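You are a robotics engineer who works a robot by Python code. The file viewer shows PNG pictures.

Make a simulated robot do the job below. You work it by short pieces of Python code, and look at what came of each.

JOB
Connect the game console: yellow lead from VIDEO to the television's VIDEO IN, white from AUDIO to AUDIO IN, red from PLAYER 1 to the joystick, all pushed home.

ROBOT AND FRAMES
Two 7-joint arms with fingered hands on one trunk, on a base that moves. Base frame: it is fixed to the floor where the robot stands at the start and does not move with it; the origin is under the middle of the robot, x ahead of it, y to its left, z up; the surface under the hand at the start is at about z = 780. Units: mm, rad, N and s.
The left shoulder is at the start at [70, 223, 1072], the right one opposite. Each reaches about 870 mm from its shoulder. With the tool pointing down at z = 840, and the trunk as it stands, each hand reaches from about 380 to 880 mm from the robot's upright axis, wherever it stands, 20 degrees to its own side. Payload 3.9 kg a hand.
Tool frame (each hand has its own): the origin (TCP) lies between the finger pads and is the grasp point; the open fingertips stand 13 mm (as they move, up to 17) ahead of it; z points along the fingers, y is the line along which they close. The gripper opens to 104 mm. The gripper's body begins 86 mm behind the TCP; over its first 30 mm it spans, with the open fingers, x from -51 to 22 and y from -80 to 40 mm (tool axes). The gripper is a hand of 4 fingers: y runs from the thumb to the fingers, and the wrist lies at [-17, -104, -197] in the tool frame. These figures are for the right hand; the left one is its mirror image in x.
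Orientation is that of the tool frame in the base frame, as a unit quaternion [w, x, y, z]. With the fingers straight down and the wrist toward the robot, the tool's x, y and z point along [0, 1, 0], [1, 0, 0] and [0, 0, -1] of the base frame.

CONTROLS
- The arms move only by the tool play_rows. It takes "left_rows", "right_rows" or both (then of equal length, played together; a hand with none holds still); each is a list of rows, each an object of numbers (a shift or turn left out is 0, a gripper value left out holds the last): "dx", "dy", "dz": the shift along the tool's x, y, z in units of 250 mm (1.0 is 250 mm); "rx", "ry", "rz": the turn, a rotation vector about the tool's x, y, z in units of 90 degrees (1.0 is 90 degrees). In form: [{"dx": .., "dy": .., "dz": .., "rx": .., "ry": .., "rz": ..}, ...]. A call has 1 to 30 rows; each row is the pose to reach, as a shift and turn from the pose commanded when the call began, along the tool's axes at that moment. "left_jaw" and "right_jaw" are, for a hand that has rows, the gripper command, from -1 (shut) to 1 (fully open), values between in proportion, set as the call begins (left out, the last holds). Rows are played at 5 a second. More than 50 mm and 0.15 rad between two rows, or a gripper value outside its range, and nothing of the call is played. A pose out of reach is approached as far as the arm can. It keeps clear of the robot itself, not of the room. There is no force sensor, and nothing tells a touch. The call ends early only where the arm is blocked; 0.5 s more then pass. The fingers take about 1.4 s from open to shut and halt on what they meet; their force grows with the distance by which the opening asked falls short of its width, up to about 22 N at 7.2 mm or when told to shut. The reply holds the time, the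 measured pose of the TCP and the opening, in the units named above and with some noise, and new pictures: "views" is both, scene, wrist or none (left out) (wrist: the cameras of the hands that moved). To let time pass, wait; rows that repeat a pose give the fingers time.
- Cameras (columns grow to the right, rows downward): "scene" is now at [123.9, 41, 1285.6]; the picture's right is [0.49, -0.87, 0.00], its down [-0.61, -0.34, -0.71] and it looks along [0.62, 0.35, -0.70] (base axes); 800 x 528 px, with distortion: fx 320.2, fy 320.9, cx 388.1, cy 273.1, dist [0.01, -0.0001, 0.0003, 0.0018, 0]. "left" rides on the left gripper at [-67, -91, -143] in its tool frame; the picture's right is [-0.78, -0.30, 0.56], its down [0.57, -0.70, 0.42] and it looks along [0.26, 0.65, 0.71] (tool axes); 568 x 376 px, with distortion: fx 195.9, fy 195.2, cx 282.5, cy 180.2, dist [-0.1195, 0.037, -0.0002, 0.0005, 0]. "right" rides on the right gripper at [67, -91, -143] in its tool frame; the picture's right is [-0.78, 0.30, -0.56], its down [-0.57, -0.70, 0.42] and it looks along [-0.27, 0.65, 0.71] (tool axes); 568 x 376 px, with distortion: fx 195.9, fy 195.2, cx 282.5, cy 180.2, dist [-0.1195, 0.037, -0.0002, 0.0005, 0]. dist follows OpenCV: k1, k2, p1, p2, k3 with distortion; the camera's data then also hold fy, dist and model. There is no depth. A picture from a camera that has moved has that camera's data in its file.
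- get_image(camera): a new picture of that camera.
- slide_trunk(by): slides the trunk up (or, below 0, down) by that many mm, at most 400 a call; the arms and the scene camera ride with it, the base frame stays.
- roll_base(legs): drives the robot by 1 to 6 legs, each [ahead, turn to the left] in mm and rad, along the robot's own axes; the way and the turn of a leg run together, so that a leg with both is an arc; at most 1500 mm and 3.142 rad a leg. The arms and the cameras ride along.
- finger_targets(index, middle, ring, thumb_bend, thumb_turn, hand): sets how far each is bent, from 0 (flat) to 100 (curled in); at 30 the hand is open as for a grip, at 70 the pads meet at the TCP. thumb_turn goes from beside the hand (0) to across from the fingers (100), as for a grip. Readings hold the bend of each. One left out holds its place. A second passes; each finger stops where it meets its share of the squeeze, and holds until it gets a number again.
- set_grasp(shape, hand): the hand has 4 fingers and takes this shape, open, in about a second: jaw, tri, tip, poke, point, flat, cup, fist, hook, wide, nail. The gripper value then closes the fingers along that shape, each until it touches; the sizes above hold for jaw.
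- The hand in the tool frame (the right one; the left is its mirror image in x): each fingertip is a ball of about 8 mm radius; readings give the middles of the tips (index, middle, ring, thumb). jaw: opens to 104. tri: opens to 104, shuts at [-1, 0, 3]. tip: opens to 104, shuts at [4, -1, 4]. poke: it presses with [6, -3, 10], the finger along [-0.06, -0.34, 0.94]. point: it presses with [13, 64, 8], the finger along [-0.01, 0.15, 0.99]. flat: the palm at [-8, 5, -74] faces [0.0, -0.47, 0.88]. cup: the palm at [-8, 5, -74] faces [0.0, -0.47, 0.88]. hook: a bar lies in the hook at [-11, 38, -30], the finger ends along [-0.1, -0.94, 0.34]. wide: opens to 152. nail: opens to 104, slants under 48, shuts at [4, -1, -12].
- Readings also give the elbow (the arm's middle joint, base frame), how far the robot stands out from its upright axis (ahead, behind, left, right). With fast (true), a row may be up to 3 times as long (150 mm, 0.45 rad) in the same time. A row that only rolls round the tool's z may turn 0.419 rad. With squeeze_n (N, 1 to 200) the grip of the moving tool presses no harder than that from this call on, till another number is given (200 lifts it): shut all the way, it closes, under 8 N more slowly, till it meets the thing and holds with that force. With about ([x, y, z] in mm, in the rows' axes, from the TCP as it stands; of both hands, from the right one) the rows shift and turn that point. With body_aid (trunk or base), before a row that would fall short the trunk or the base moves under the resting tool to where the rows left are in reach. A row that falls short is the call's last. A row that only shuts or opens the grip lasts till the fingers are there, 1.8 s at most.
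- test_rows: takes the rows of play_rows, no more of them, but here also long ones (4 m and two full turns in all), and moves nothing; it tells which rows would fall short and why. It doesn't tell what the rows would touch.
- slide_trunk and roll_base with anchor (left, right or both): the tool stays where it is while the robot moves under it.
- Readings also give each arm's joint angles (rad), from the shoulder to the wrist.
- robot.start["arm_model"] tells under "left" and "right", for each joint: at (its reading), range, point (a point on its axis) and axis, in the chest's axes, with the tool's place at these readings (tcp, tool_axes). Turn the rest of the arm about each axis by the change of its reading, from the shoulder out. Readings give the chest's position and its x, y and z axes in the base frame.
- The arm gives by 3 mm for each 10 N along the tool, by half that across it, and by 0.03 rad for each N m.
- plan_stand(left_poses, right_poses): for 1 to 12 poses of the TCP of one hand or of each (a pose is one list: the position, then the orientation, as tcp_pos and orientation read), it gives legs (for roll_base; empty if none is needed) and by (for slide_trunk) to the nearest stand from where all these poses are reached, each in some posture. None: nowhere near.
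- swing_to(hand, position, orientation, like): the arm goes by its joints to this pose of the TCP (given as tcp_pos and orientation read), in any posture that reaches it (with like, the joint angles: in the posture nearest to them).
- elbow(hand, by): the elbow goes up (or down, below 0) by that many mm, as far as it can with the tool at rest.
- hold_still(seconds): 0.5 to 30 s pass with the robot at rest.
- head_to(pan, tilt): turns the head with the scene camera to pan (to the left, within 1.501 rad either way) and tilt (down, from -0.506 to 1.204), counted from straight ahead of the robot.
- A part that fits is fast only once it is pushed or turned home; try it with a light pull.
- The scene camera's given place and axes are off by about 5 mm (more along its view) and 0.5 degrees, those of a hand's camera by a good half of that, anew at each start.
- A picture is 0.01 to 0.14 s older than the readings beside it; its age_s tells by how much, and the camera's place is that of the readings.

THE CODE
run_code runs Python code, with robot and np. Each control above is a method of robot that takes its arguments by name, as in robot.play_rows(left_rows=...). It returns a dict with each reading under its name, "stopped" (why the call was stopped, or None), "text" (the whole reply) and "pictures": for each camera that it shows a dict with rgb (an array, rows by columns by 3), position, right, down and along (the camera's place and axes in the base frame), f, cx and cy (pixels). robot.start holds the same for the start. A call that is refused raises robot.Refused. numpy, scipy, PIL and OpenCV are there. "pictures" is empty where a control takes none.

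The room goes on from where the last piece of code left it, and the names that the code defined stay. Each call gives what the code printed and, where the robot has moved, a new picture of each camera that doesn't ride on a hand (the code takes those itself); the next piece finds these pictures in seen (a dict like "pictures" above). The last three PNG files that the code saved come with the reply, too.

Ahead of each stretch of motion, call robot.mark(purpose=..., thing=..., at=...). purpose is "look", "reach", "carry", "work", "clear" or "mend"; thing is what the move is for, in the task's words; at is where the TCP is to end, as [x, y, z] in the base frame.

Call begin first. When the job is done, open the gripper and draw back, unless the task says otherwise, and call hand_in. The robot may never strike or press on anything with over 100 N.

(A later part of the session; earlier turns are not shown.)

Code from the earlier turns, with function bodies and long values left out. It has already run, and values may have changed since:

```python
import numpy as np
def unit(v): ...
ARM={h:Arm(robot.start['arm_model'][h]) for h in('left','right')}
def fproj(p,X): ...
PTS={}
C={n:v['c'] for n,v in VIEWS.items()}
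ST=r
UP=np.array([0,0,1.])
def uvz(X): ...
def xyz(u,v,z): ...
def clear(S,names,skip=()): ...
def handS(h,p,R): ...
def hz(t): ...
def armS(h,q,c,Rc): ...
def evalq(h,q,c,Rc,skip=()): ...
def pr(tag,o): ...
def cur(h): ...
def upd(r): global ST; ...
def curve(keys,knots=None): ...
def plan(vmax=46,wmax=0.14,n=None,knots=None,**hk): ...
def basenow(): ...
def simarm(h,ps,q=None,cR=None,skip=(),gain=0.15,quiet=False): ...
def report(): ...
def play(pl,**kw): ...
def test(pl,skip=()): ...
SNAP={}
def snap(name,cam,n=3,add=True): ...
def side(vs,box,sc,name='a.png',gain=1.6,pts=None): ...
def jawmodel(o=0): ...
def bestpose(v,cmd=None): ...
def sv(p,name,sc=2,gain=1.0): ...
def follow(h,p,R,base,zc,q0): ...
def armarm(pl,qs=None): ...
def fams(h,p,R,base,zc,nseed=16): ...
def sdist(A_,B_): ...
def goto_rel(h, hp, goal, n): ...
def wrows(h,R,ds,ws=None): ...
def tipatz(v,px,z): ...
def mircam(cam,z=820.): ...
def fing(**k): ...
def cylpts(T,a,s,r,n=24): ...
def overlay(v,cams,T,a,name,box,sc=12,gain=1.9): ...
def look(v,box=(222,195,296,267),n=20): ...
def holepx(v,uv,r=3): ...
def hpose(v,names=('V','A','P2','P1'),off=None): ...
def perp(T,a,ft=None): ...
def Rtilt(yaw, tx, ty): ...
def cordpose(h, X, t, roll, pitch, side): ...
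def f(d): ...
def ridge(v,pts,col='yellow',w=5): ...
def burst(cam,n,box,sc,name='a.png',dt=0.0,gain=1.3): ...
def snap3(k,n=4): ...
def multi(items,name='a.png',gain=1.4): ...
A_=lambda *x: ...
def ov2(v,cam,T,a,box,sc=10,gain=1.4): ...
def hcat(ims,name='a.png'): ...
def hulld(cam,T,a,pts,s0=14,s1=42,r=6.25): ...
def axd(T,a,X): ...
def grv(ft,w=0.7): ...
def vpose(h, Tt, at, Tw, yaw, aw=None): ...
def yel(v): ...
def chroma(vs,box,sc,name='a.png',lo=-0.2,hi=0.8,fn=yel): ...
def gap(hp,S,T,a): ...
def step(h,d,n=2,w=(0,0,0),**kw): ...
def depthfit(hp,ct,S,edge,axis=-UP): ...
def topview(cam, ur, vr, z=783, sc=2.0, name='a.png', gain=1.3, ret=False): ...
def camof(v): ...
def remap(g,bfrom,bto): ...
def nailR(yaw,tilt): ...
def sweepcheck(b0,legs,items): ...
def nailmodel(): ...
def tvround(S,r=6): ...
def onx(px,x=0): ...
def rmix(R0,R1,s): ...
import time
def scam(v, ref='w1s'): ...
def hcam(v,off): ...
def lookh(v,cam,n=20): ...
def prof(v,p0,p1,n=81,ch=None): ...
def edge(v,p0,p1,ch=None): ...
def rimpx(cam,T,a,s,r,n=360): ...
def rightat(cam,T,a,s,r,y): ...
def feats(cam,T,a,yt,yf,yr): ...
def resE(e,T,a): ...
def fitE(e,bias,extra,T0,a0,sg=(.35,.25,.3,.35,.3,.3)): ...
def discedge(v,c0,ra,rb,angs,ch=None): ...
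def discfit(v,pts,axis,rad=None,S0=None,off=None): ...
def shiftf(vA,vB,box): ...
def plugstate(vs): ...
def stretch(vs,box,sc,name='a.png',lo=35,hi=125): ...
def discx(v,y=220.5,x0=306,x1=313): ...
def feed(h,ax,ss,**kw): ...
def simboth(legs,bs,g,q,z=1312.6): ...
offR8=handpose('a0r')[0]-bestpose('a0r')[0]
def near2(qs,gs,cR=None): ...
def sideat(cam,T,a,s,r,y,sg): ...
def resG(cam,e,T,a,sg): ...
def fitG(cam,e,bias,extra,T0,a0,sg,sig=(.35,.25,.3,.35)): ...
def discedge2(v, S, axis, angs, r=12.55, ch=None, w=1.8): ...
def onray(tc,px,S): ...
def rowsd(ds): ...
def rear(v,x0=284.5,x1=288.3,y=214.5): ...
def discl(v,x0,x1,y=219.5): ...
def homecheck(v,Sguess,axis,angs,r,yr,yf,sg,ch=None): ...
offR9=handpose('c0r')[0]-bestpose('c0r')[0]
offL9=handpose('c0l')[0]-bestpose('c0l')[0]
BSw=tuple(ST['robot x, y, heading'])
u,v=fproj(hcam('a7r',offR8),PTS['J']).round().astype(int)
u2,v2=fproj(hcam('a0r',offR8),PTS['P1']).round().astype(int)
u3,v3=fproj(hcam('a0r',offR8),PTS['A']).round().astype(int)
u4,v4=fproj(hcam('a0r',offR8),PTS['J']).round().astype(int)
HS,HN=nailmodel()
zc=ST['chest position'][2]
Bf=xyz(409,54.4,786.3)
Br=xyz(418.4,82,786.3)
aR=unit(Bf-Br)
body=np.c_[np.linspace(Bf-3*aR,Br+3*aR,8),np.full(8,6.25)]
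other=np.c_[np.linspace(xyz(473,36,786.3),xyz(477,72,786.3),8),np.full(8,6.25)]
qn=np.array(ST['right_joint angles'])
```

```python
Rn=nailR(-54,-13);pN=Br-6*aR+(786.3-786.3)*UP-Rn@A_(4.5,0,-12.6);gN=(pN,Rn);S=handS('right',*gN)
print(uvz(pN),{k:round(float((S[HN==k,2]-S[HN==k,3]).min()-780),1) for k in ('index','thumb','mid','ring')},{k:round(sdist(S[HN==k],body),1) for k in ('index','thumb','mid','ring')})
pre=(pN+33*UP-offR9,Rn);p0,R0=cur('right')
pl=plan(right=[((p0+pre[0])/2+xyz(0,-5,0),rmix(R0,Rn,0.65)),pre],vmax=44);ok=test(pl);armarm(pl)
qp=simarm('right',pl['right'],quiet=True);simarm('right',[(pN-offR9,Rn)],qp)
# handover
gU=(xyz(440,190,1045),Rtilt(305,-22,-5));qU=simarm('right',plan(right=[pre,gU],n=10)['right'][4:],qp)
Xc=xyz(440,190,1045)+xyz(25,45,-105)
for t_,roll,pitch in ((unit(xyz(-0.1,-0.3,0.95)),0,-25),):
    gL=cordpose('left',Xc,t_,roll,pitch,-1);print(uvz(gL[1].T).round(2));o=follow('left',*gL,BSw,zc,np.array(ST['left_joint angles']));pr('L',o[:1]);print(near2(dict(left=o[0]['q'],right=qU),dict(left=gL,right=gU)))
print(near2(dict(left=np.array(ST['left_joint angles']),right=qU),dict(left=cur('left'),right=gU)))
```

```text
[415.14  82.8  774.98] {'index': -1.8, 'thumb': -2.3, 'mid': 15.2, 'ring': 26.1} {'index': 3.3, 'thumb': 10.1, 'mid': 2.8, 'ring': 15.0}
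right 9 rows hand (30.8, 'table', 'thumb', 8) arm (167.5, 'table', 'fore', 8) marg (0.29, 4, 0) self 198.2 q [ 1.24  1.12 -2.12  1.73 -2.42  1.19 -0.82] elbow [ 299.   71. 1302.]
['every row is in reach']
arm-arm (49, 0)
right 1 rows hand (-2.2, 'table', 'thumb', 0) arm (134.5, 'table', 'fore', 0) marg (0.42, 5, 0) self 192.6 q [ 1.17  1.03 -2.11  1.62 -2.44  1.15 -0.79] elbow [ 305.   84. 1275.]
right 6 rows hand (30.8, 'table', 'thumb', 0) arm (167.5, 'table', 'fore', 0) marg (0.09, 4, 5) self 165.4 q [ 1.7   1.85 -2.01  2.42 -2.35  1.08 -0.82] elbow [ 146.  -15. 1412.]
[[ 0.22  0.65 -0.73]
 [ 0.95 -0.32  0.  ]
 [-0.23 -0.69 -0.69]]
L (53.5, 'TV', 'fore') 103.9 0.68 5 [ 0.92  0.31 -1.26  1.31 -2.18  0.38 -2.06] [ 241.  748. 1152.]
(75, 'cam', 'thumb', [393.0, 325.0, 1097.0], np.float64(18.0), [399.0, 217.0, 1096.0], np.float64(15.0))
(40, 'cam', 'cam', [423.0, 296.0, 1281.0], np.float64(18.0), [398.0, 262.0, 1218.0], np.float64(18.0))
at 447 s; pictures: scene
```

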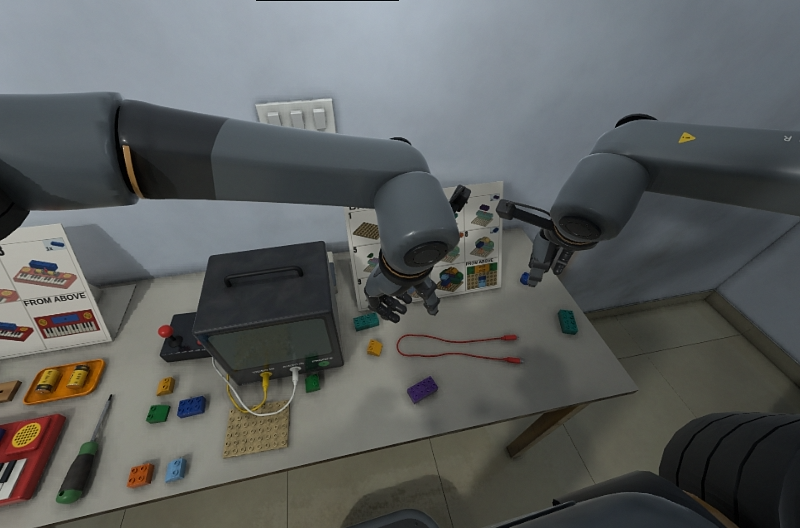

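```python
robot.mark(purpose='reach',thing='red lead',at=[float(x) for x in (pN-offR9).round()])
upd(robot.set_grasp(shape='nail',hand='right'))
play(pl,right_jaw=-0.58,squeeze_n=5);print(ST['right_fingertips'],ST['right_width']);report()
snap3('c2',8);cw=hcam('c2r',offR9)
topview(cw,(385,455),(30,120),786.3,9,'a.png');sv(SNAP['c2r']['p'],'b.png',2,1.3)
```

```text
right err [-0.18 -0.78  0.82] mrad [-1.44  2.74 -0.22]
["right joints allow a turn about the tool's z of: [4.712, -1.92]"]
[[8.5, 17.0, -12.2], [-11.2, -3.7, -46.4], [-30.0, -7.1, -54.4], [-0.5, -18.9, -12.9]] 20.2
left [ 383.7  366.3 1094.2] w 35.4 q [ 1.83  0.47 -1.58  1.67 -1.58  1.29 -0.72] elbow [294.4, 719.7, 1414.3] arm (287.0, 'TV', 'fore') hand (128.4, 'TV', 'index')
right [407.4 113.2 808.9] w 20.2 q [ 1.21  1.13 -2.09  1.73 -2.43  1.2  -0.84] elbow [294.3, 68.1, 1300.7] arm (168.1, 'table', 'fore') hand (31.6, 'table', 'thumb')
t 450.2 chest [-44.0, 457.5, 1314.3] [-45.0, 460.3, 0.132]
at 450 s; pictures: scene, a.png, b.png
```

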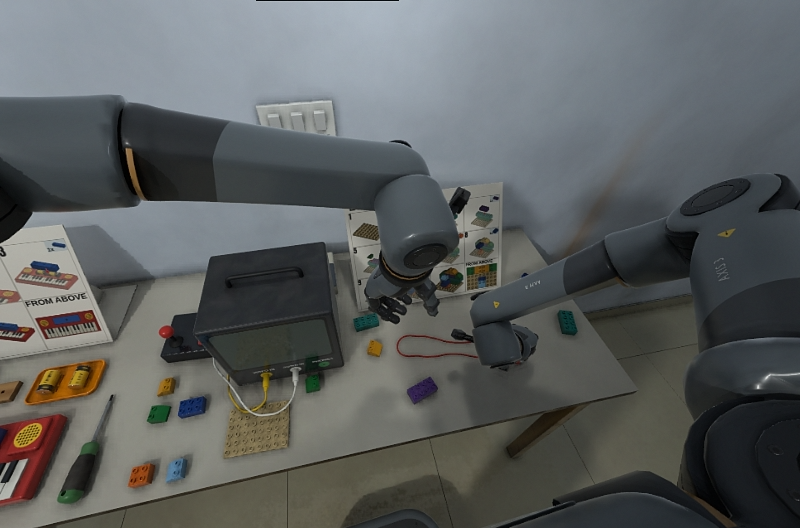

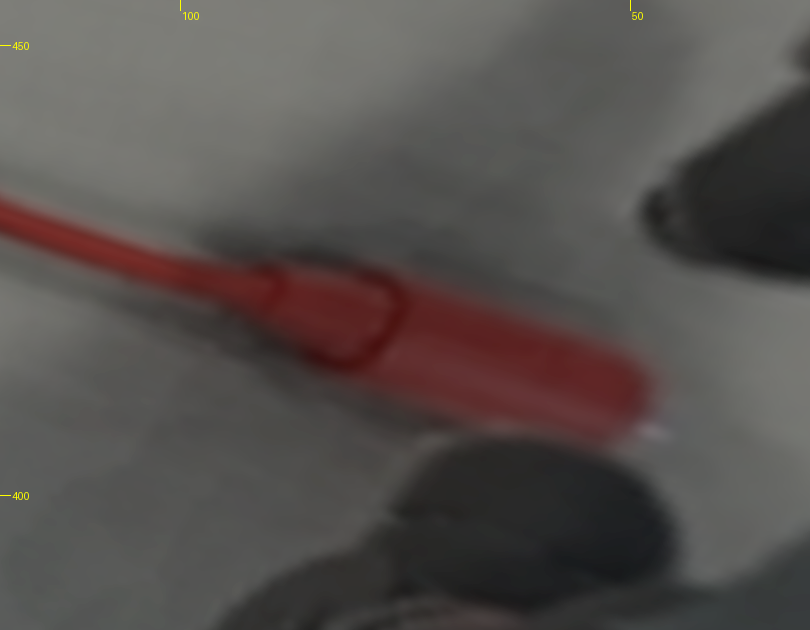

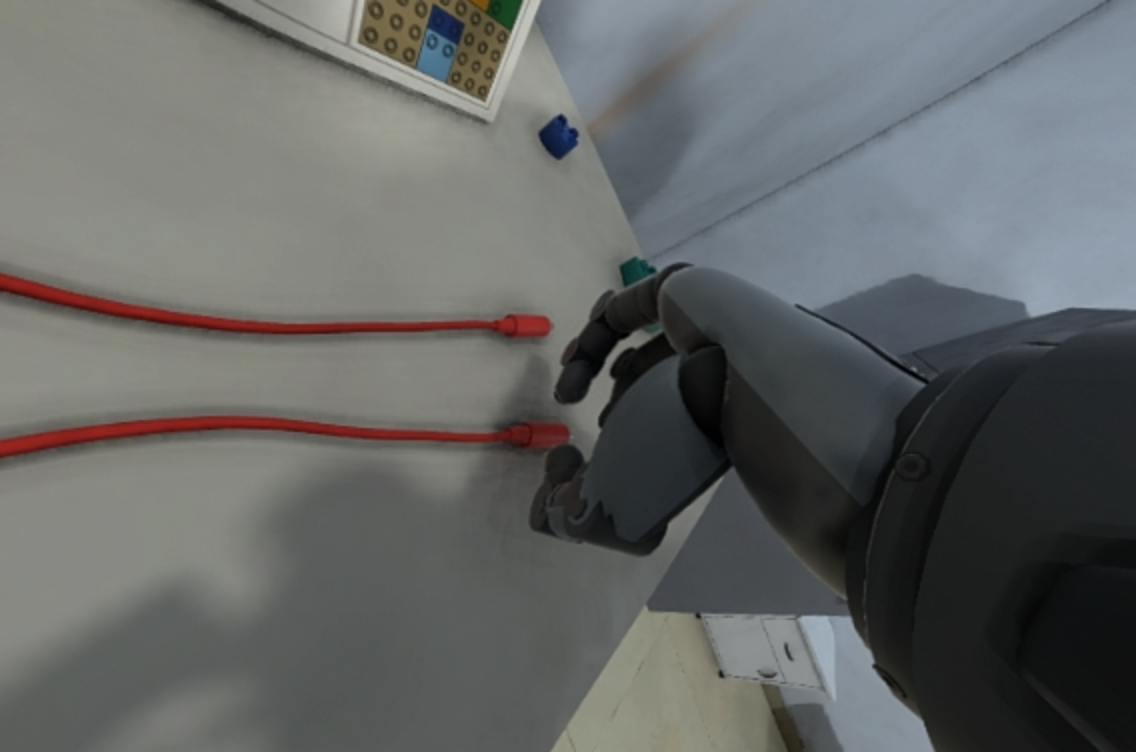

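```python
bp=bestpose('c2r');hp=(bp[0]+offR9,bp[1]);g=(pN+xyz(0.9,-0.8,0.2),Rn)
r=goto_rel('right',hp,g,5);print(uvz(np.array(r['right_tcp_pos'])+offR9-g[0]),r['right_fingertips'])
snap('c3r','right',4,add=False);p,R=cur('right')
multi([('c3r',(235,170,335,270),9,None)],'a.png',1.8)
```

```text
[-0.33  1.38  1.52] [[8.5, 17.0, -12.2], [-11.2, -3.7, -46.4], [-30.0, -7.1, -54.4], [-0.6, -19.6, -13.8]]
at 452 s; pictures: scene, a.png
```

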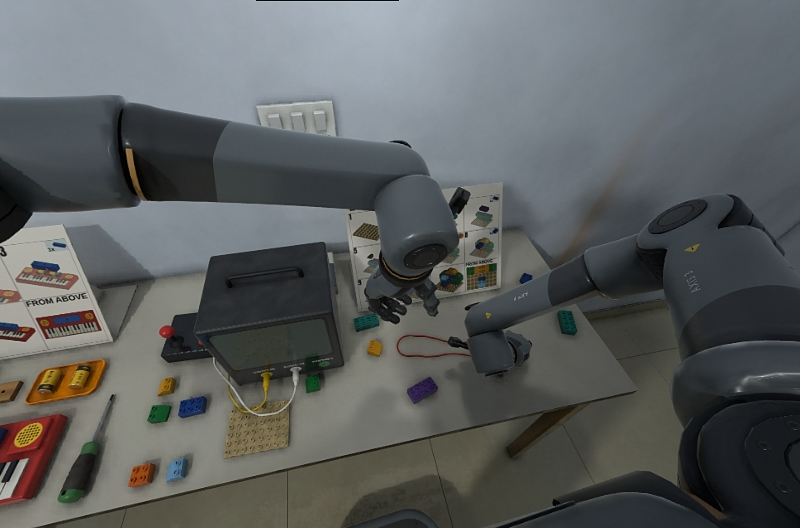

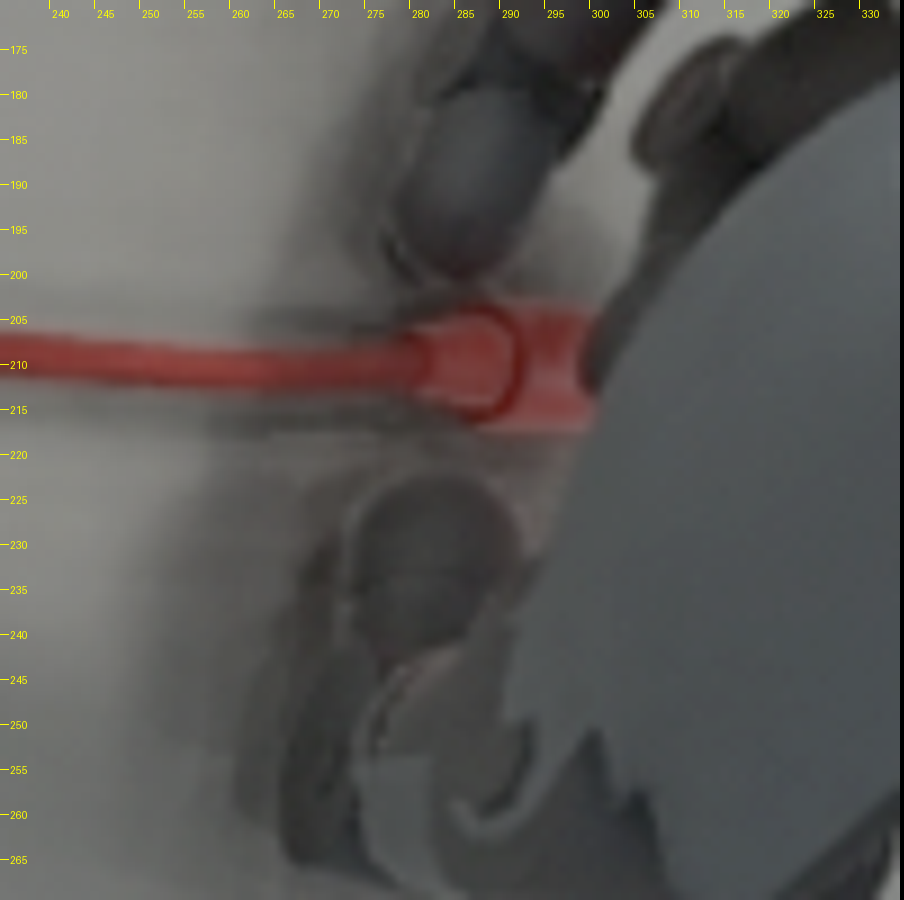

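```python
r=upd(robot.play_rows(right_rows=wrows('right',R,[-0.5*UP]*5),right_jaw=-1,squeeze_n=5));print(r['time'],uvz(np.array(r['right_tcp_pos'])+offR9),r['right_fingertips'],r['right_width'])
snap('c4r','right',3,add=False)
if r['right_width']>1:
    p,R=cur('right');ds=[8*k*UP+(0.35*k*k)*(-aR) for k in range(1,6)]
    robot.mark(purpose='carry',thing='red lead',at=[float(x) for x in (p+ds[-1]).round()])
    r=upd(robot.play_rows(right_rows=wrows('right',R,ds)));print(r['time'],uvz(np.array(r['right_tcp_pos'])+offR9),r['right_fingertips'],r['right_width'])
snap('c5r','right',3,add=False);side(['c4r','c5r'],(235,170,335,270),7,'a.png',1.7)
```

```text
453.2 [417.36  84.05 776.19] [[8.0, 5.0, -13.3], [-10.6, -2.6, -48.1], [-30.5, -6.7, -56.0], [-0.2, -11.7, -14.2]] 3.8
454.7 [419.29  90.82 814.79] [[8.1, 4.5, -12.0], [-10.8, -3.6, -51.8], [-30.4, -6.5, -60.3], [-0.4, -12.2, -13.6]] 1.9
at 455 s; pictures: scene, a.png
```

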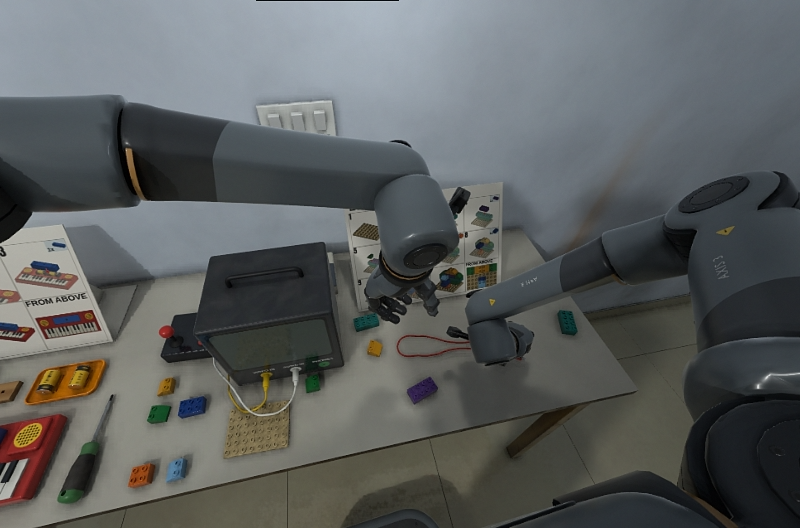

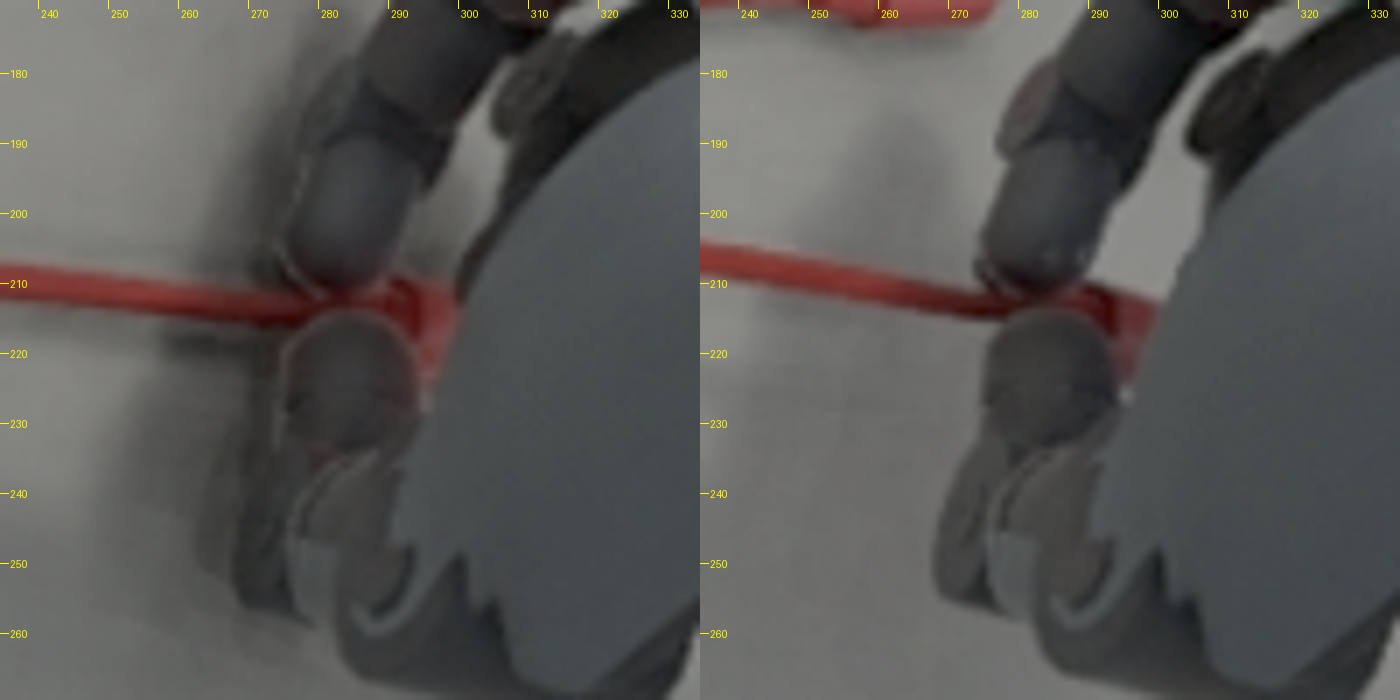

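```python
qR=np.array(ST['right_joint angles']);qL=np.array(ST['left_joint angles']);p0,R0=cur('right')
mod_n=nailmodel();mod_j=jawmodel(15)
def near3(qs,gs,mods,cR=None):
    global HS,HN
    c,Rc=cR or basenow();S={};N={}
    for h in qs:
        HS,HN=mods[h];s,n,P=armS(h,np.array(qs[h]),c,Rc);S[h]=np.vstack([s[3:],handS(h,*gs[h])]);N[h]=np.r_[np.array(n)[3:],HN]
    D=np.linalg.norm(S['left'][:,None,:3]-S['right'][None,:,:3],axis=2)-S['left'][:,3:4]-S['right'][None,:,3];i,j=np.unravel_index(D.argmin(),D.shape)
    return round(D.min()),str(N['left'][i]),str(N['right'][j])
mods=dict(left=mod_j,right=mod_n)
for U in ((465,180,985),(450,150,975)):
  for Rr in ((300,-10,-5),(285,-10,-10)):
    HS,HN=mod_n;gU=(xyz(*U),Rtilt(*Rr));qU=simarm('right',plan(right=[gU],n=8)['right'],qR,quiet=True);dcord=gU[1]@unit(A_(0.8,-0.6,0));print(U,Rr,qU.round(2),uvz(dcord).round(2))
    dh=unit(dcord*[1,1,0]);Xc=gU[0]+12*UP+58*dh-95*UP;t_=unit(UP-0.3*dh)
    for roll in (-20,0,20,40):
      for pitch in (-25,):
        HS,HN=mod_j;gL=cordpose('left',Xc,t_,roll,pitch,-1);ps=plan(left=[gL],n=10)['left'];q=simarm('left',ps,qL,quiet=True);e=evalq('left',q,*basenow());ok=np.linalg.norm(basenow()[0]+basenow()[1]@ARM['left'].fk(q)[0]-gL[0])<2
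        print('   ',roll,pitch,ok,uvz(gL[1][:,2]).round(2),q.round(2),e['arm'],e['self'],e['marg'],clear(handS('left',*gL),HN),near3(dict(left=q,right=qU),dict(left=gL,right=gU),mods))
```

```text
(465, 180, 985) (300, -10, -5) [ 1.53  1.51 -1.92  2.14 -2.23  1.19 -0.81] [0.38 0.9  0.19]
    -20 -25 False [-0.56 -0.52 -0.65] [ 0.89  0.23 -1.22  0.86 -1.42  0.61 -2.97] (-25.7, 'TV', 'fore') 90.3 0.03 (13.2, 'TV', 'wrist') (75, 'cam', 'cam')
    0 -25 True [-0.29 -0.69 -0.67] [ 1.38  0.18 -1.84  1.08 -2.51 -0.05 -1.09] (12.3, 'TV', 'fore') 112.0 0.35 (11.7, 'TV', 'wrist') (72, 'thumb', 'thumb')
    20 -25 True [ 0.01 -0.76 -0.65] [ 0.23 -0.09 -0.61  1.27 -2.67  0.44 -2.58] (74.7, 'TV', 'fore') -12.1 0.19 (72.1, 'TV', 'wrist') (66, 'thumb', 'thumb')
    40 -25 True [ 0.32 -0.73 -0.6 ] [ 1.75 -0.32 -2.27  1.27 -2.83  1.04  0.36] (137.7, 'TV', 'fore') 66.4 0.03 (98.8, 'table', 'ring') (61, 'thumb', 'thumb')
(465, 180, 985) (285, -10, -10) [ 1.49  1.49 -1.86  2.07 -2.07  1.24 -0.68] [0.6  0.76 0.24]
    -20 -25 False [-0.67 -0.35 -0.65] [ 1.07  0.22 -1.47  0.88 -1.22  0.65 -2.97] (9.9, 'TV', 'fore') 101.1 0.03 (38.2, 'TV', 'wrist') (82, 'thumb', 'thumb')
    0 -25 False [-0.46 -0.59 -0.67] [ 0.91  0.25 -1.29  0.88 -1.4   0.46 -2.97] (-31.9, 'TV', 'fore') 93.4 0.03 (11.9, 'TV', 'wrist') (76, 'thumb', 'thumb')
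    20 -25 True [-0.19 -0.74 -0.65] [ 1.19  0.21 -1.6   1.12 -2.83  0.07 -1.07] (11.2, 'TV', 'fore') 107.3 0.03 (19.9, 'TV', 'wrist') (70, 'thumb', 'thumb')
    40 -25 False [ 0.12 -0.79 -0.6 ] [ 1.91 -0.37 -2.37  1.26 -2.83  0.8   0.45] (115.2, 'TV', 'fore') 54.8 0.03 (83.3, 'TV', 'wrist') (65, 'thumb', 'thumb')
(450, 150, 975) (300, -10, -5) [ 1.51  1.61 -1.97  2.17 -2.28  1.13 -0.84] [0.38 0.9  0.19]
    -20 -25 False [-0.56 -0.52 -0.65] [ 0.91  0.13 -1.25  0.8  -1.43  0.57 -2.97] (-14.1, 'TV', 'fore') 78.7 0.03 (41.9, 'TV', 'wrist') (75, 'cam', 'cam')
    0 -25 True [-0.29 -0.69 -0.67] [ 1.35  0.09 -1.81  1.03 -2.61 -0.   -1.02] (31.8, 'TV', 'fore') 102.4 0.26 (45.0, 'TV', 'wrist') (72, 'thumb', 'thumb')
    20 -25 False [ 0.01 -0.76 -0.65] [ 1.9  -0.37 -2.32  1.23 -2.83  0.68  0.37] (130.4, 'TV', 'fore') 54.7 0.03 (87.4, 'table', 'ring') (66, 'thumb', 'thumb')
    40 -25 True [ 0.32 -0.73 -0.6 ] [ 1.67 -0.37 -2.22  1.17 -2.83  1.04  0.26] (153.0, 'table', 'fore') 59.7 0.03 (88.8, 'table', 'ring') (61, 'thumb', 'thumb')
(450, 150, 975) (285, -10, -10) [ 1.47  1.58 -1.91  2.1  -2.12  1.18 -0.71] [0.6  0.76 0.24]
    -20 -25 False [-0.67 -0.35 -0.65] [ 1.07  0.14 -1.49  0.83 -1.23  0.62 -2.97] (15.2, 'TV', 'fore') 90.9 0.03 (67.2, 'TV', 'wrist') (82, 'thumb', 'thumb')
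    0 -25 False [-0.46 -0.59 -0.67] [ 0.92  0.15 -1.31  0.82 -1.41  0.42 -2.97] (-16.7, 'TV', 'fore') 80.6 0.03 (41.6, 'TV', 'wrist') (76, 'thumb', 'thumb')
    20 -25 True [-0.19 -0.74 -0.65] [ 1.16  0.11 -1.58  1.04 -2.83  0.09 -1.12] (35.7, 'TV', 'fore') 94.6 0.03 (53.4, 'TV', 'wrist') (70, 'thumb', 'thumb')
    40 -25 False [ 0.12 -0.79 -0.6 ] [ 1.82 -0.37 -2.3   1.17 -2.83  0.77  0.31] (133.8, 'TV', 'fore') 57.0 0.03 (88.8, 'table', 'ring') (65, 'thumb', 'thumb')
at 455 s; pictures: none, as the robot has not moved
```

```python
def Lpinch(X,az,th,t=UP):
    # left hand at a near-vertical cord, index side up; fingers toward azimuth az, th degrees below level
    f=hz(np.radians(az));t=unit(t);f=unit(f-t*(f@t));z=np.cos(np.radians(th))*f-np.sin(np.radians(th))*t;x=-(np.cos(np.radians(th))*t+np.sin(np.radians(th))*f);R=np.array([x,np.cross(z,x),z]).T
    return X-R@A_(1,0,3),R
res=[];c,Rc=basenow()
for (u,v,z) in ((430,400,930),(425,460,930),(420,520,930),(420,460,1000)):
  for az in (-35,-15,5):
    for th in (35,45):
        HS,HN=mod_j;gL=Lpinch(xyz(u,v,z),az,th);q=simarm('left',plan(left=[gL],n=10)['left'],qL,quiet=True);e=evalq('left',q,c,Rc);ok=np.linalg.norm(c+Rc@ARM['left'].fk(q)[0]-gL[0])<2
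        if not ok: continue
        hc=clear(handS('left',*gL),HN);out=[]
        for Rr in ((205,0,-5),(230,0,-5),(255,0,-5)):
            HS,HN=mod_n;RU=Rtilt(*Rr);dh=unit((RU@A_(0.8,-0.6,0))*[1,1,0]);gU=(xyz(u,v,z)-48*dh+90*UP,RU);qU=simarm('right',plan(right=[gU],n=8)['right'],qR,quiet=True);eU=evalq('right',qU,c,Rc)
            out.append((Rr[0],eU['marg'],round(eU['self']),near3(dict(left=q,right=qU),dict(left=gL,right=gU),mods)[0]))
        print(u,v,z,az,th,q.round(2),'self',e['self'],'marg',e['marg'],hc,out)
```

```text
430 400 930 -35 35 [ 1.65 -0.01 -2.07  1.73 -2.55  1.62  0.57] self 70.4 marg 0.31 (42.9, 'TV', 'index') [(205, 0.25, 163, 21), (230, 0.18, 164, 12), (255, 0.17, 168, 2)]
430 400 930 -35 45 [ 1.7   0.04 -2.02  1.73 -2.4   1.52  0.4 ] self 73.2 marg 0.44 (41.8, 'TV', 'index') [(205, 0.25, 163, 2), (230, 0.18, 164, 0), (255, 0.17, 168, -11)]
430 400 930 -15 35 [ 1.67 -0.18 -2.05  1.46 -2.2   1.7   0.66] self 71.2 marg 0.22 (54.7, 'TV', 'index') [(205, 0.25, 163, 13), (230, 0.18, 164, 12), (255, 0.17, 168, -8)]
430 400 930 -15 45 [ 1.71 -0.11 -2.    1.47 -2.09  1.61  0.49] self 79.9 marg 0.29 (52.6, 'TV', 'index') [(205, 0.25, 163, -4), (230, 0.18, 164, 3), (255, 0.17, 168, -16)]
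430 400 930 5 35 [ 1.64 -0.31 -2.05  1.13 -1.93  1.77  0.67] self 66.3 marg 0.09 (60.5, 'TV', 'index') [(205, 0.25, 163, 17), (230, 0.18, 164, 6), (255, 0.17, 168, -6)]
430 400 930 5 45 [ 1.67 -0.23 -2.    1.17 -1.84  1.71  0.54] self 76.6 marg 0.17 (59.7, 'TV', 'index') [(205, 0.25, 163, 6), (230, 0.18, 164, -4), (255, 0.17, 168, -17)]
425 460 930 -35 35 [ 1.6   0.15 -2.12  1.91 -2.67  1.67  0.61] self 68.9 marg 0.19 (27.3, 'TV', 'index') [(205, 0.22, 144, 19), (230, 0.13, 146, 10), (255, 0.11, 150, -13)]
425 460 930 -35 45 [ 1.67  0.19 -2.07  1.91 -2.51  1.55  0.45] self 71.6 marg 0.35 (26.4, 'TV', 'index') [(205, 0.22, 144, 2), (230, 0.13, 146, 0), (255, 0.11, 150, -15)]
425 460 930 -15 35 [ 1.64 -0.03 -2.08  1.66 -2.29  1.73  0.74] self 72.1 marg 0.28 (35.3, 'TV', 'index') [(205, 0.22, 144, 13), (230, 0.13, 146, 0), (255, 0.11, 150, -26)]
425 460 930 -15 45 [ 1.69  0.04 -2.04  1.68 -2.17  1.63  0.57] self 78.3 marg 0.38 (34.3, 'TV', 'index') [(205, 0.22, 144, -4), (230, 0.13, 146, 0), (255, 0.11, 150, -31)]
425 460 930 5 35 [ 1.63 -0.14 -2.07  1.38 -1.98  1.78  0.78] self 87.5 marg 0.23 (44.8, 'TV', 'index') [(205, 0.22, 144, 17), (230, 0.13, 146, 0), (255, 0.11, 150, -29)]
425 460 930 5 45 [ 1.67 -0.06 -2.02  1.42 -1.89  1.7   0.64] self 95.5 marg 0.31 (43.7, 'TV', 'index') [(205, 0.22, 144, 6), (230, 0.13, 146, -8), (255, 0.11, 150, -34)]
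420 520 930 -35 35 [ 1.56  0.32 -2.18  2.06 -2.82  1.69  0.63] self 67.5 marg 0.04 (32.3, 'TV', 'index') [(205, 0.19, 124, 16), (230, 0.09, 127, 2), (255, 0.07, 132, -21)]
420 520 930 -35 45 [ 1.63  0.37 -2.13  2.06 -2.65  1.57  0.47] self 70.0 marg 0.21 (31.4, 'TV', 'index') [(205, 0.19, 124, 2), (230, 0.09, 127, 0), (255, 0.07, 132, -21)]
420 520 930 -15 35 [ 1.6   0.13 -2.13  1.84 -2.4   1.76  0.79] self 70.6 marg 0.25 (40.3, 'TV', 'index') [(205, 0.19, 124, 13), (230, 0.09, 127, -15), (255, 0.07, 132, -41)]
420 520 930 -15 45 [ 1.66  0.2  -2.09  1.86 -2.28  1.64  0.63] self 76.7 marg 0.36 (39.3, 'TV', 'index') [(205, 0.19, 124, -4), (230, 0.09, 127, -9), (255, 0.07, 132, -41)]
420 520 930 5 35 [ 1.61  0.02 -2.1   1.58 -2.05  1.78  0.87] self 94.6 marg 0.23 (47.9, 'TV', 'thumb') [(205, 0.19, 124, 10), (230, 0.09, 127, -18), (255, 0.07, 132, -41)]
420 520 930 5 45 [ 1.65  0.1  -2.06  1.62 -1.97  1.69  0.72] self 104.1 marg 0.32 (47.8, 'TV', 'thumb') [(205, 0.19, 124, 6), (230, 0.09, 127, -22), (255, 0.07, 132, -48)]
420 460 1000 -35 35 [ 1.77  0.26 -2.02  2.09 -2.56  1.7   0.58] self 45.6 marg 0.3 (32.3, 'TV', 'index') [(205, 0.17, 150, 18), (230, 0.08, 150, 10), (255, 0.06, 153, -11)]
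420 460 1000 -35 45 [ 1.82  0.31 -1.97  2.08 -2.4   1.58  0.41] self 61.5 marg 0.43 (31.4, 'TV', 'index') [(205, 0.17, 150, 2), (230, 0.08, 150, 0), (255, 0.06, 153, -12)]
420 460 1000 -15 35 [ 1.81  0.08 -1.98  1.84 -2.18  1.77  0.73] self 49.3 marg 0.24 (40.3, 'TV', 'index') [(205, 0.17, 150, 12), (230, 0.08, 150, -9), (255, 0.06, 153, -33)]
420 460 1000 -15 45 [ 1.84  0.15 -1.94  1.85 -2.07  1.67  0.55] self 68.5 marg 0.34 (39.3, 'TV', 'index') [(205, 0.17, 150, -4), (230, 0.08, 150, -5), (255, 0.06, 153, -36)]
420 460 1000 5 35 [ 1.81 -0.04 -1.97  1.57 -1.88  1.83  0.79] self 76.7 marg 0.18 (49.8, 'TV', 'index') [(205, 0.17, 150, 14), (230, 0.08, 150, -10), (255, 0.06, 153, -43)]
420 460 1000 5 45 [ 1.83  0.05 -1.93  1.59 -1.8   1.75  0.64] self 96.9 marg 0.26 (48.7, 'TV', 'index') [(205, 0.17, 150, 6), (230, 0.08, 150, -13), (255, 0.06, 153, -42)]
at 455 s; pictures: none, as the robot has not moved
```

```python
for (u,v,z) in ((440,340,900),(435,380,905)):
  for az,th in ((-45,30),(-30,30),(-35,38)):
        HS,HN=mod_j;gL=Lpinch(xyz(u,v,z),az,th);q=simarm('left',plan(left=[gL],n=10)['left'],qL,quiet=True);e=evalq('left',q,c,Rc);ok=np.linalg.norm(c+Rc@ARM['left'].fk(q)[0]-gL[0])<2
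        hc=clear(handS('left',*gL),HN);out=[]
        for Rr in ((205,0,-5),(205,-10,-5),(230,0,-5),(230,-10,-10),(255,0,-5)):
            HS,HN=mod_n;RU=Rtilt(*Rr);dh=unit((RU@A_(0.8,-0.6,0))*[1,1,0]);gU=(xyz(u,v,z)-48*dh+120*UP,RU);qU=simarm('right',plan(right=[gU],n=8)['right'],qR,quiet=True);eU=evalq('right',qU,c,Rc)
            out.append((Rr,eU['marg'],)+near3(dict(left=q,right=qU),dict(left=gL,right=gU),mods))
        print(u,v,z,az,th,ok,q.round(2),'self',e['self'],'marg',e['marg'],hc);print('     ',out)
```

```text
440 340 900 -45 30 True [ 1.54 -0.11 -2.11  1.56 -2.78  1.53  0.53] self 90.1 marg 0.09 (79.5, 'TV', 'mid')
      [((205, 0, -5), 0.27, 27, 'cam', 'index'), ((205, -10, -5), 0.17, 24, 'cam', 'index'), ((230, 0, -5), 0.22, 16, 'cam', 'ring'), ((230, -10, -10), 0.23, 9, 'cam', 'ring'), ((255, 0, -5), 0.23, 38, 'cam', 'ring')]
440 340 900 -30 30 True [ 1.56 -0.28 -2.11  1.34 -2.49  1.61  0.59] self 71.0 marg 0.13 (87.7, 'TV', 'mid')
      [((205, 0, -5), 0.27, 29, 'cam', 'index'), ((205, -10, -5), 0.17, 28, 'fore', 'palm'), ((230, 0, -5), 0.22, 23, 'cam', 'ring'), ((230, -10, -10), 0.23, 19, 'cam', 'ring'), ((255, 0, -5), 0.23, 21, 'cam', 'ring')]
440 340 900 -35 38 True [ 1.62 -0.19 -2.06  1.43 -2.46  1.51  0.45] self 82.2 marg 0.21 (85.7, 'TV', 'mid')
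      [((205, 0, -5), 0.27, 15, 'cam', 'index'), ((205, -10, -5), 0.17, 17, 'cam', 'index'), ((230, 0, -5), 0.22, 12, 'cam', 'ring'), ((230, -10, -10), 0.23, 7, 'cam', 'mid'), ((255, 0, -5), 0.23, 6, 'cam', 'ring')]
435 380 905 -45 30 True [ 1.54 -0.01 -2.13  1.7  -2.83  1.58  0.57] self 88.6 marg 0.03 (49.8, 'TV', 'mid')
      [((205, 0, -5), 0.25, 27, 'cam', 'index'), ((205, -10, -5), 0.14, 24, 'cam', 'index'), ((230, 0, -5), 0.19, 16, 'cam', 'ring'), ((230, -10, -10), 0.18, 9, 'cam', 'ring'), ((255, 0, -5), 0.19, 33, 'fore', 'wrist')]
435 380 905 -30 30 True [ 1.57 -0.17 -2.12  1.51 -2.54  1.66  0.65] self 78.3 marg 0.23 (56.4, 'TV', 'index')
      [((205, 0, -5), 0.25, 25, 'fore', 'palm'), ((205, -10, -5), 0.14, 17, 'fore', 'palm'), ((230, 0, -5), 0.19, 23, 'cam', 'ring'), ((230, -10, -10), 0.18, -3, 'fore', 'wrist'), ((255, 0, -5), 0.19, 13, 'fore', 'wrist')]
435 380 905 -35 38 True [ 1.61 -0.08 -2.08  1.59 -2.51  1.55  0.51] self 80.8 marg 0.32 (54.3, 'TV', 'index')
      [((205, 0, -5), 0.25, 15, 'cam', 'index'), ((205, -10, -5), 0.14, 16, 'fore', 'ring'), ((230, 0, -5), 0.19, 12, 'cam', 'ring'), ((230, -10, -10), 0.18, -4, 'fore', 'wrist'), ((255, 0, -5), 0.19, 6, 'cam', 'ring')]
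at 455 s; pictures: none, as the robot has not moved
```

```python
rng=np.random.default_rng(0);c,Rc=basenow()
def quick(h,g,q0,g0,n=5):
    A=ARM[h];q=np.array(q0);cv=curve([g0,g])
    for s in np.linspace(0,1,n+1)[1:]:
        p,R=cv(s);q,ok=A.ik(Rc.T@(p-c),Rc.T@R,q,25)
    return q,ok
def spheres(h,q,g,mod):
    global HS,HN
    HS,HN=mod;s,n,P=armS(h,q,c,Rc);return np.vstack([s[3:],handS(h,*g)])
gR0=cur('right');gL0=cur('left');t0=time.time();out=[]
while time.time()-t0<50:
    X=xyz(rng.uniform(420,540),rng.uniform(240,420),rng.uniform(860,960));az=rng.uniform(-60,40);th=rng.uniform(22,45)
    gL=Lpinch(X,az,th);q,ok=quick('left',gL,qL,gL0)
    if not ok or q[5]<0.7: continue
    HS,HN=mod_j;e=evalq('left',q,c,Rc);hc=clear(handS('left',*gL),HN)[0]
    if e['marg']<0.2 or e['self']<45 or e['arm'][0]<35 or hc<25: continue
    SL=spheres('left',q,gL,mod_j)
    for k in range(8):
        Rr=(rng.uniform(180,335),rng.uniform(-25,30),rng.uniform(-25,15));RU=Rtilt(*Rr);d=RU@A_(0.8,-0.6,0);dh=unit(d*[1,1,0]);el=np.arcsin(d[2]);drop=rng.uniform(110,175)
        gU=(X-(48+35*el)*dh+drop*UP,RU);qU,ok=quick('right',gU,qR,gR0)
        if not ok or qU[5]<0.6: continue
        HS,HN=mod_n;eU=evalq('right',qU,c,Rc);hU=clear(handS('right',*gU),HN)[0]
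        if eU['marg']<0.15 or eU['arm'][0]<35 or hU<30: continue
        out.append((round(sdist(SL,spheres('right',qU,gU,mod_n))),uvz(X).round().tolist(),round(az),round(th),np.round(Rr).tolist(),round(drop),e['marg'],eU['marg'],hc,e['self']))
print(len(out))
for x in sorted(out,key=lambda x:-x[0])[:16]: print(x)
```

```text
846
(107, [447.0, 374.0, 906.0], -35, 27, [312.0, 13.0, -25.0], 173, 0.21, 0.52, 52.1, 87.0)
(103, [422.0, 307.0, 951.0], -45, 32, [334.0, -24.0, -14.0], 170, 0.25, 0.2, 116.8, 56.7)
(102, [464.0, 393.0, 915.0], -30, 28, [308.0, 22.0, -23.0], 165, 0.28, 0.34, 29.9, 92.3)
(99, [469.0, 376.0, 932.0], -26, 28, [330.0, 11.0, -21.0], 160, 0.25, 0.58, 44.1, 86.6)
(98, [509.0, 339.0, 915.0], -32, 29, [330.0, 6.0, -16.0], 168, 0.23, 0.69, 62.1, 83.6)
(97, [447.0, 374.0, 906.0], -35, 27, [301.0, 19.0, -21.0], 152, 0.21, 0.39, 52.1, 87.0)
(94, [479.0, 274.0, 955.0], -46, 29, [280.0, 15.0, -20.0], 170, 0.23, 0.32, 117.4, 84.2)
(94, [434.0, 306.0, 942.0], -48, 33, [328.0, -1.0, -21.0], 158, 0.21, 0.38, 107.1, 74.4)
(93, [492.0, 305.0, 943.0], -41, 30, [319.0, 19.0, -21.0], 147, 0.25, 0.46, 89.2, 87.5)
(91, [517.0, 374.0, 890.0], -30, 33, [334.0, 5.0, -21.0], 165, 0.28, 0.77, 29.7, 89.2)
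(91, [437.0, 378.0, 941.0], -31, 30, [334.0, 12.0, -21.0], 140, 0.28, 0.57, 55.9, 68.0)
(91, [537.0, 386.0, 950.0], -16, 27, [328.0, 26.0, -19.0], 116, 0.25, 0.38, 28.6, 86.9)
(91, [486.0, 362.0, 928.0], -37, 34, [333.0, 26.0, -14.0], 171, 0.29, 0.38, 44.8, 97.7)
(89, [538.0, 329.0, 891.0], -33, 32, [326.0, 18.0, -25.0], 148, 0.2, 0.58, 66.4, 79.2)
(88, [492.0, 305.0, 943.0], -41, 30, [318.0, 17.0, -13.0], 151, 0.25, 0.46, 89.2, 87.5)
(88, [484.0, 366.0, 908.0], -34, 30, [317.0, 20.0, -8.0], 167, 0.24, 0.34, 44.0, 90.6)
at 455 s; pictures: none, as the robot has not moved
```

```python
X=xyz(465,362,912);gL=Lpinch(X,-33,29);gLp=(gL[0]-65*gL[1][:,2]+xyz(0,8,-8),gL[1])
RU=Rtilt(314,10,-21);gU=(xyz(458,318,1075),RU);p0,R0=cur('right');pL,RL=cur('left')
ksR=[(xyz(432,140,915),rmix(R0,RU,0.3)),(xyz(447,220,1020),rmix(R0,RU,0.7)),gU]
ksL=[(xyz(405,395,1040),rmix(RL,gL[1],0.45)),(xyz(408,408,975),rmix(RL,gL[1],0.85)),gLp]
pl=plan(left=ksL,right=ksR,vmax=36,knots=dict(left=[0,0.35,0.7,1],right=[0,0.33,0.68,1]));HS,HN=mod_j;ok=test(pl)
q={'left':qL,'right':qR};w=[]
for i in range(len(pl['left'])):
    for h in q: q[h]=simarm(h,[pl[h][i]],q[h],quiet=True)
    w.append(near3(q,{h:pl[h][i] for h in q},mods)[0])
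print(w,uvz(gLp[0]))
if ok and min(w)>30:
    robot.mark(purpose='carry',thing='red lead',at=[float(x) for x in gU[0].round()])
    r=play(pl,left_jaw=-0.3);report();print(ST['right_fingertips'],ST['right_width'])
    snap3('c6',4);sv(SNAP['c6l']['p'],'a.png',2,1.3);sv(SNAP['c6r']['p'],'b.png',2,1.3)
```

```text
left 14 rows hand (54.3, 'TV', 'index', 6) arm (194.8, 'TV', 'fore', 13) marg (0.23, 5, 13) self 38.7 q [ 1.58 -0.04 -2.07  1.74 -2.63  1.75  0.66] elbow [ 293.  607. 1288.]
right 14 rows hand (29.4, 'table', 'thumb', 0) arm (183.3, 'table', 'fore', 0) marg (0.45, 5, 0) self 184.1 q [ 1.71  1.19 -1.76  1.88 -1.58  1.44 -1.35] elbow [ 300.   92. 1420.]
['every row is in reach']
[90, 82, 79, 86, 94, 91, 94, 114, 129, 130, 134, 134, 134, 134] [415.53 402.13 937.84]
left err [ 1.74  2.7  -0.14] mrad [-0.22 -1.25 -3.15]
right err [-2.08 -0.19 -1.4 ] mrad [1.66 5.44 3.73]
["left joints allow a turn about the tool's z of: [0.349, -4.712]", "right joints allow a turn about the tool's z of: [4.887, -1.222]"]
left [385.1 435.6 937.7] w 35.4 q [ 1.58 -0.02 -2.06  1.76 -2.65  1.76  0.64] elbow [297.4, 616.3, 1282.9] arm (193.5, 'TV', 'fore') hand (49.7, 'TV', 'index')
right [ 430.1  352.1 1073.6] w 0.8 q [ 1.72  1.2  -1.77  1.89 -1.57  1.44 -1.35] elbow [301.1, 92.1, 1416.4] arm (257.7, 'TV', 'fore') hand (152.9, 'TV', 'thumb')
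t 458.5 chest [-44.6, 458.8, 1311.0] [-45.0, 460.3, 0.132]
[[8.1, 4.5, -12.0], [-10.8, -3.6, -51.8], [-30.4, -6.2, -59.8], [0.8, -11.2, -13.2]] 0.8
at 459 s; pictures: scene, a.png, b.png
```

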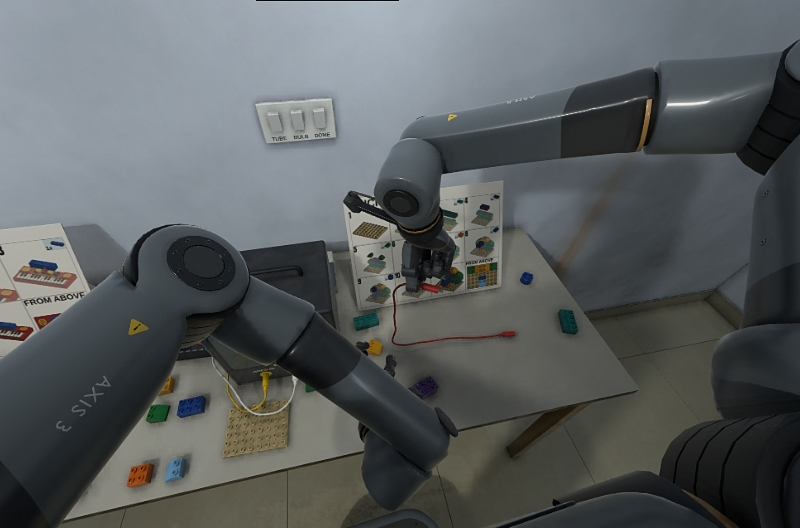

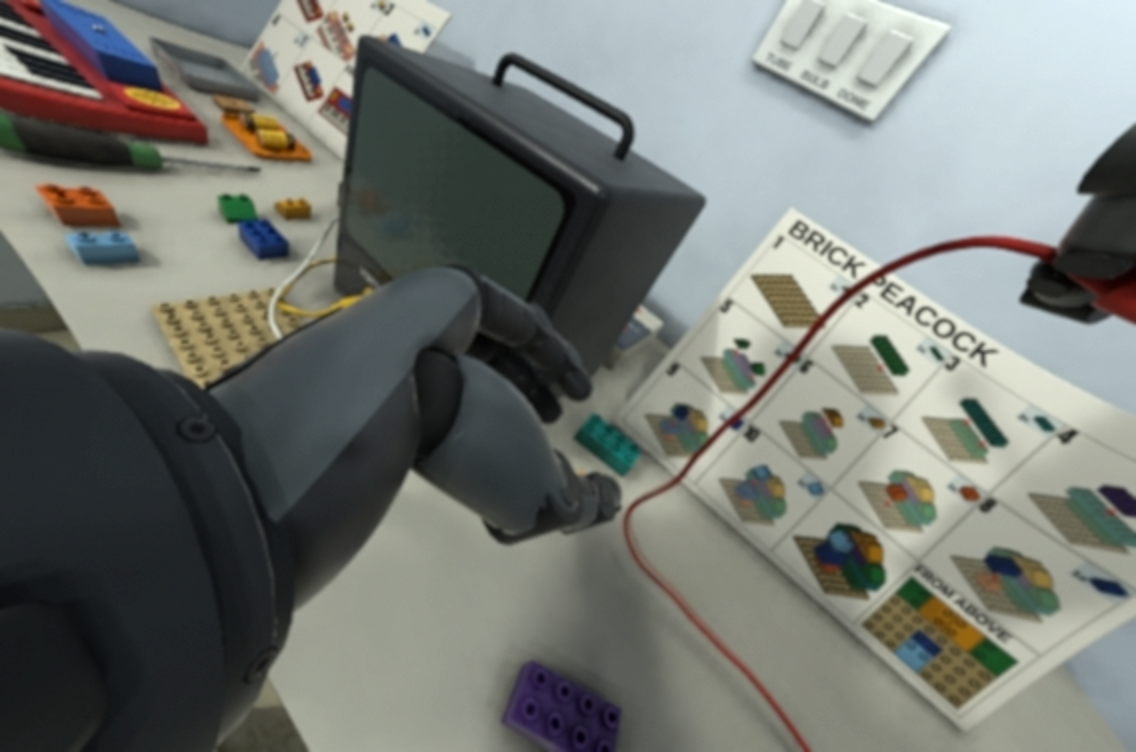

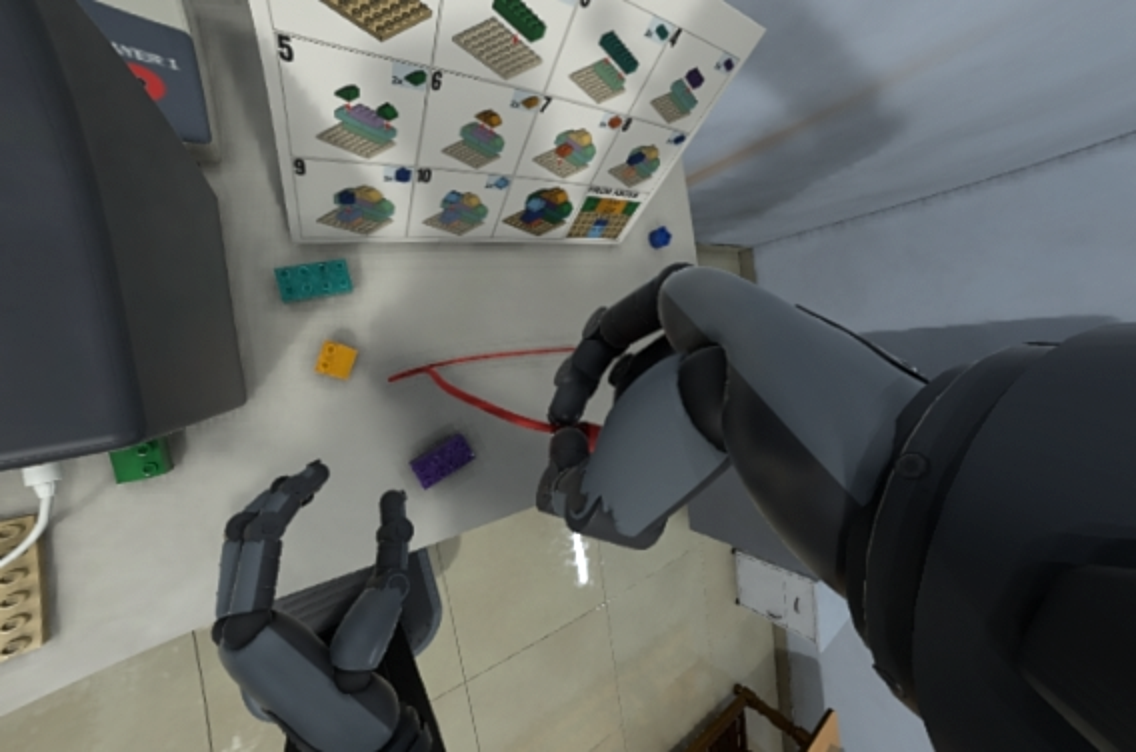

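```python
snap3('c7',6);C['c7l']=hcam('c7l',offL9);C['c7r']=hcam('c7r',offR9);C['c7s']=scam('c7s','c0s')
pL_=np.array([(1045,252),(1015,244),(980,241),(940,248),(900,262),(860,286),(825,317),(795,353),(765,389),(735,418),(705,446),(685,474),(660,491),(638,502),(627,520),(632,550),(655,577),(690,612)])/2
rl=ridge('c7l',pL_,'red',4)
multi([('c7s',(380,270,450,355),10,None)],'a.png',1.3);multi([('c7l',(300,110,540,320),5,rl)],'b.png',1.2)
```

```text
at 459 s; pictures: a.png, b.png
```

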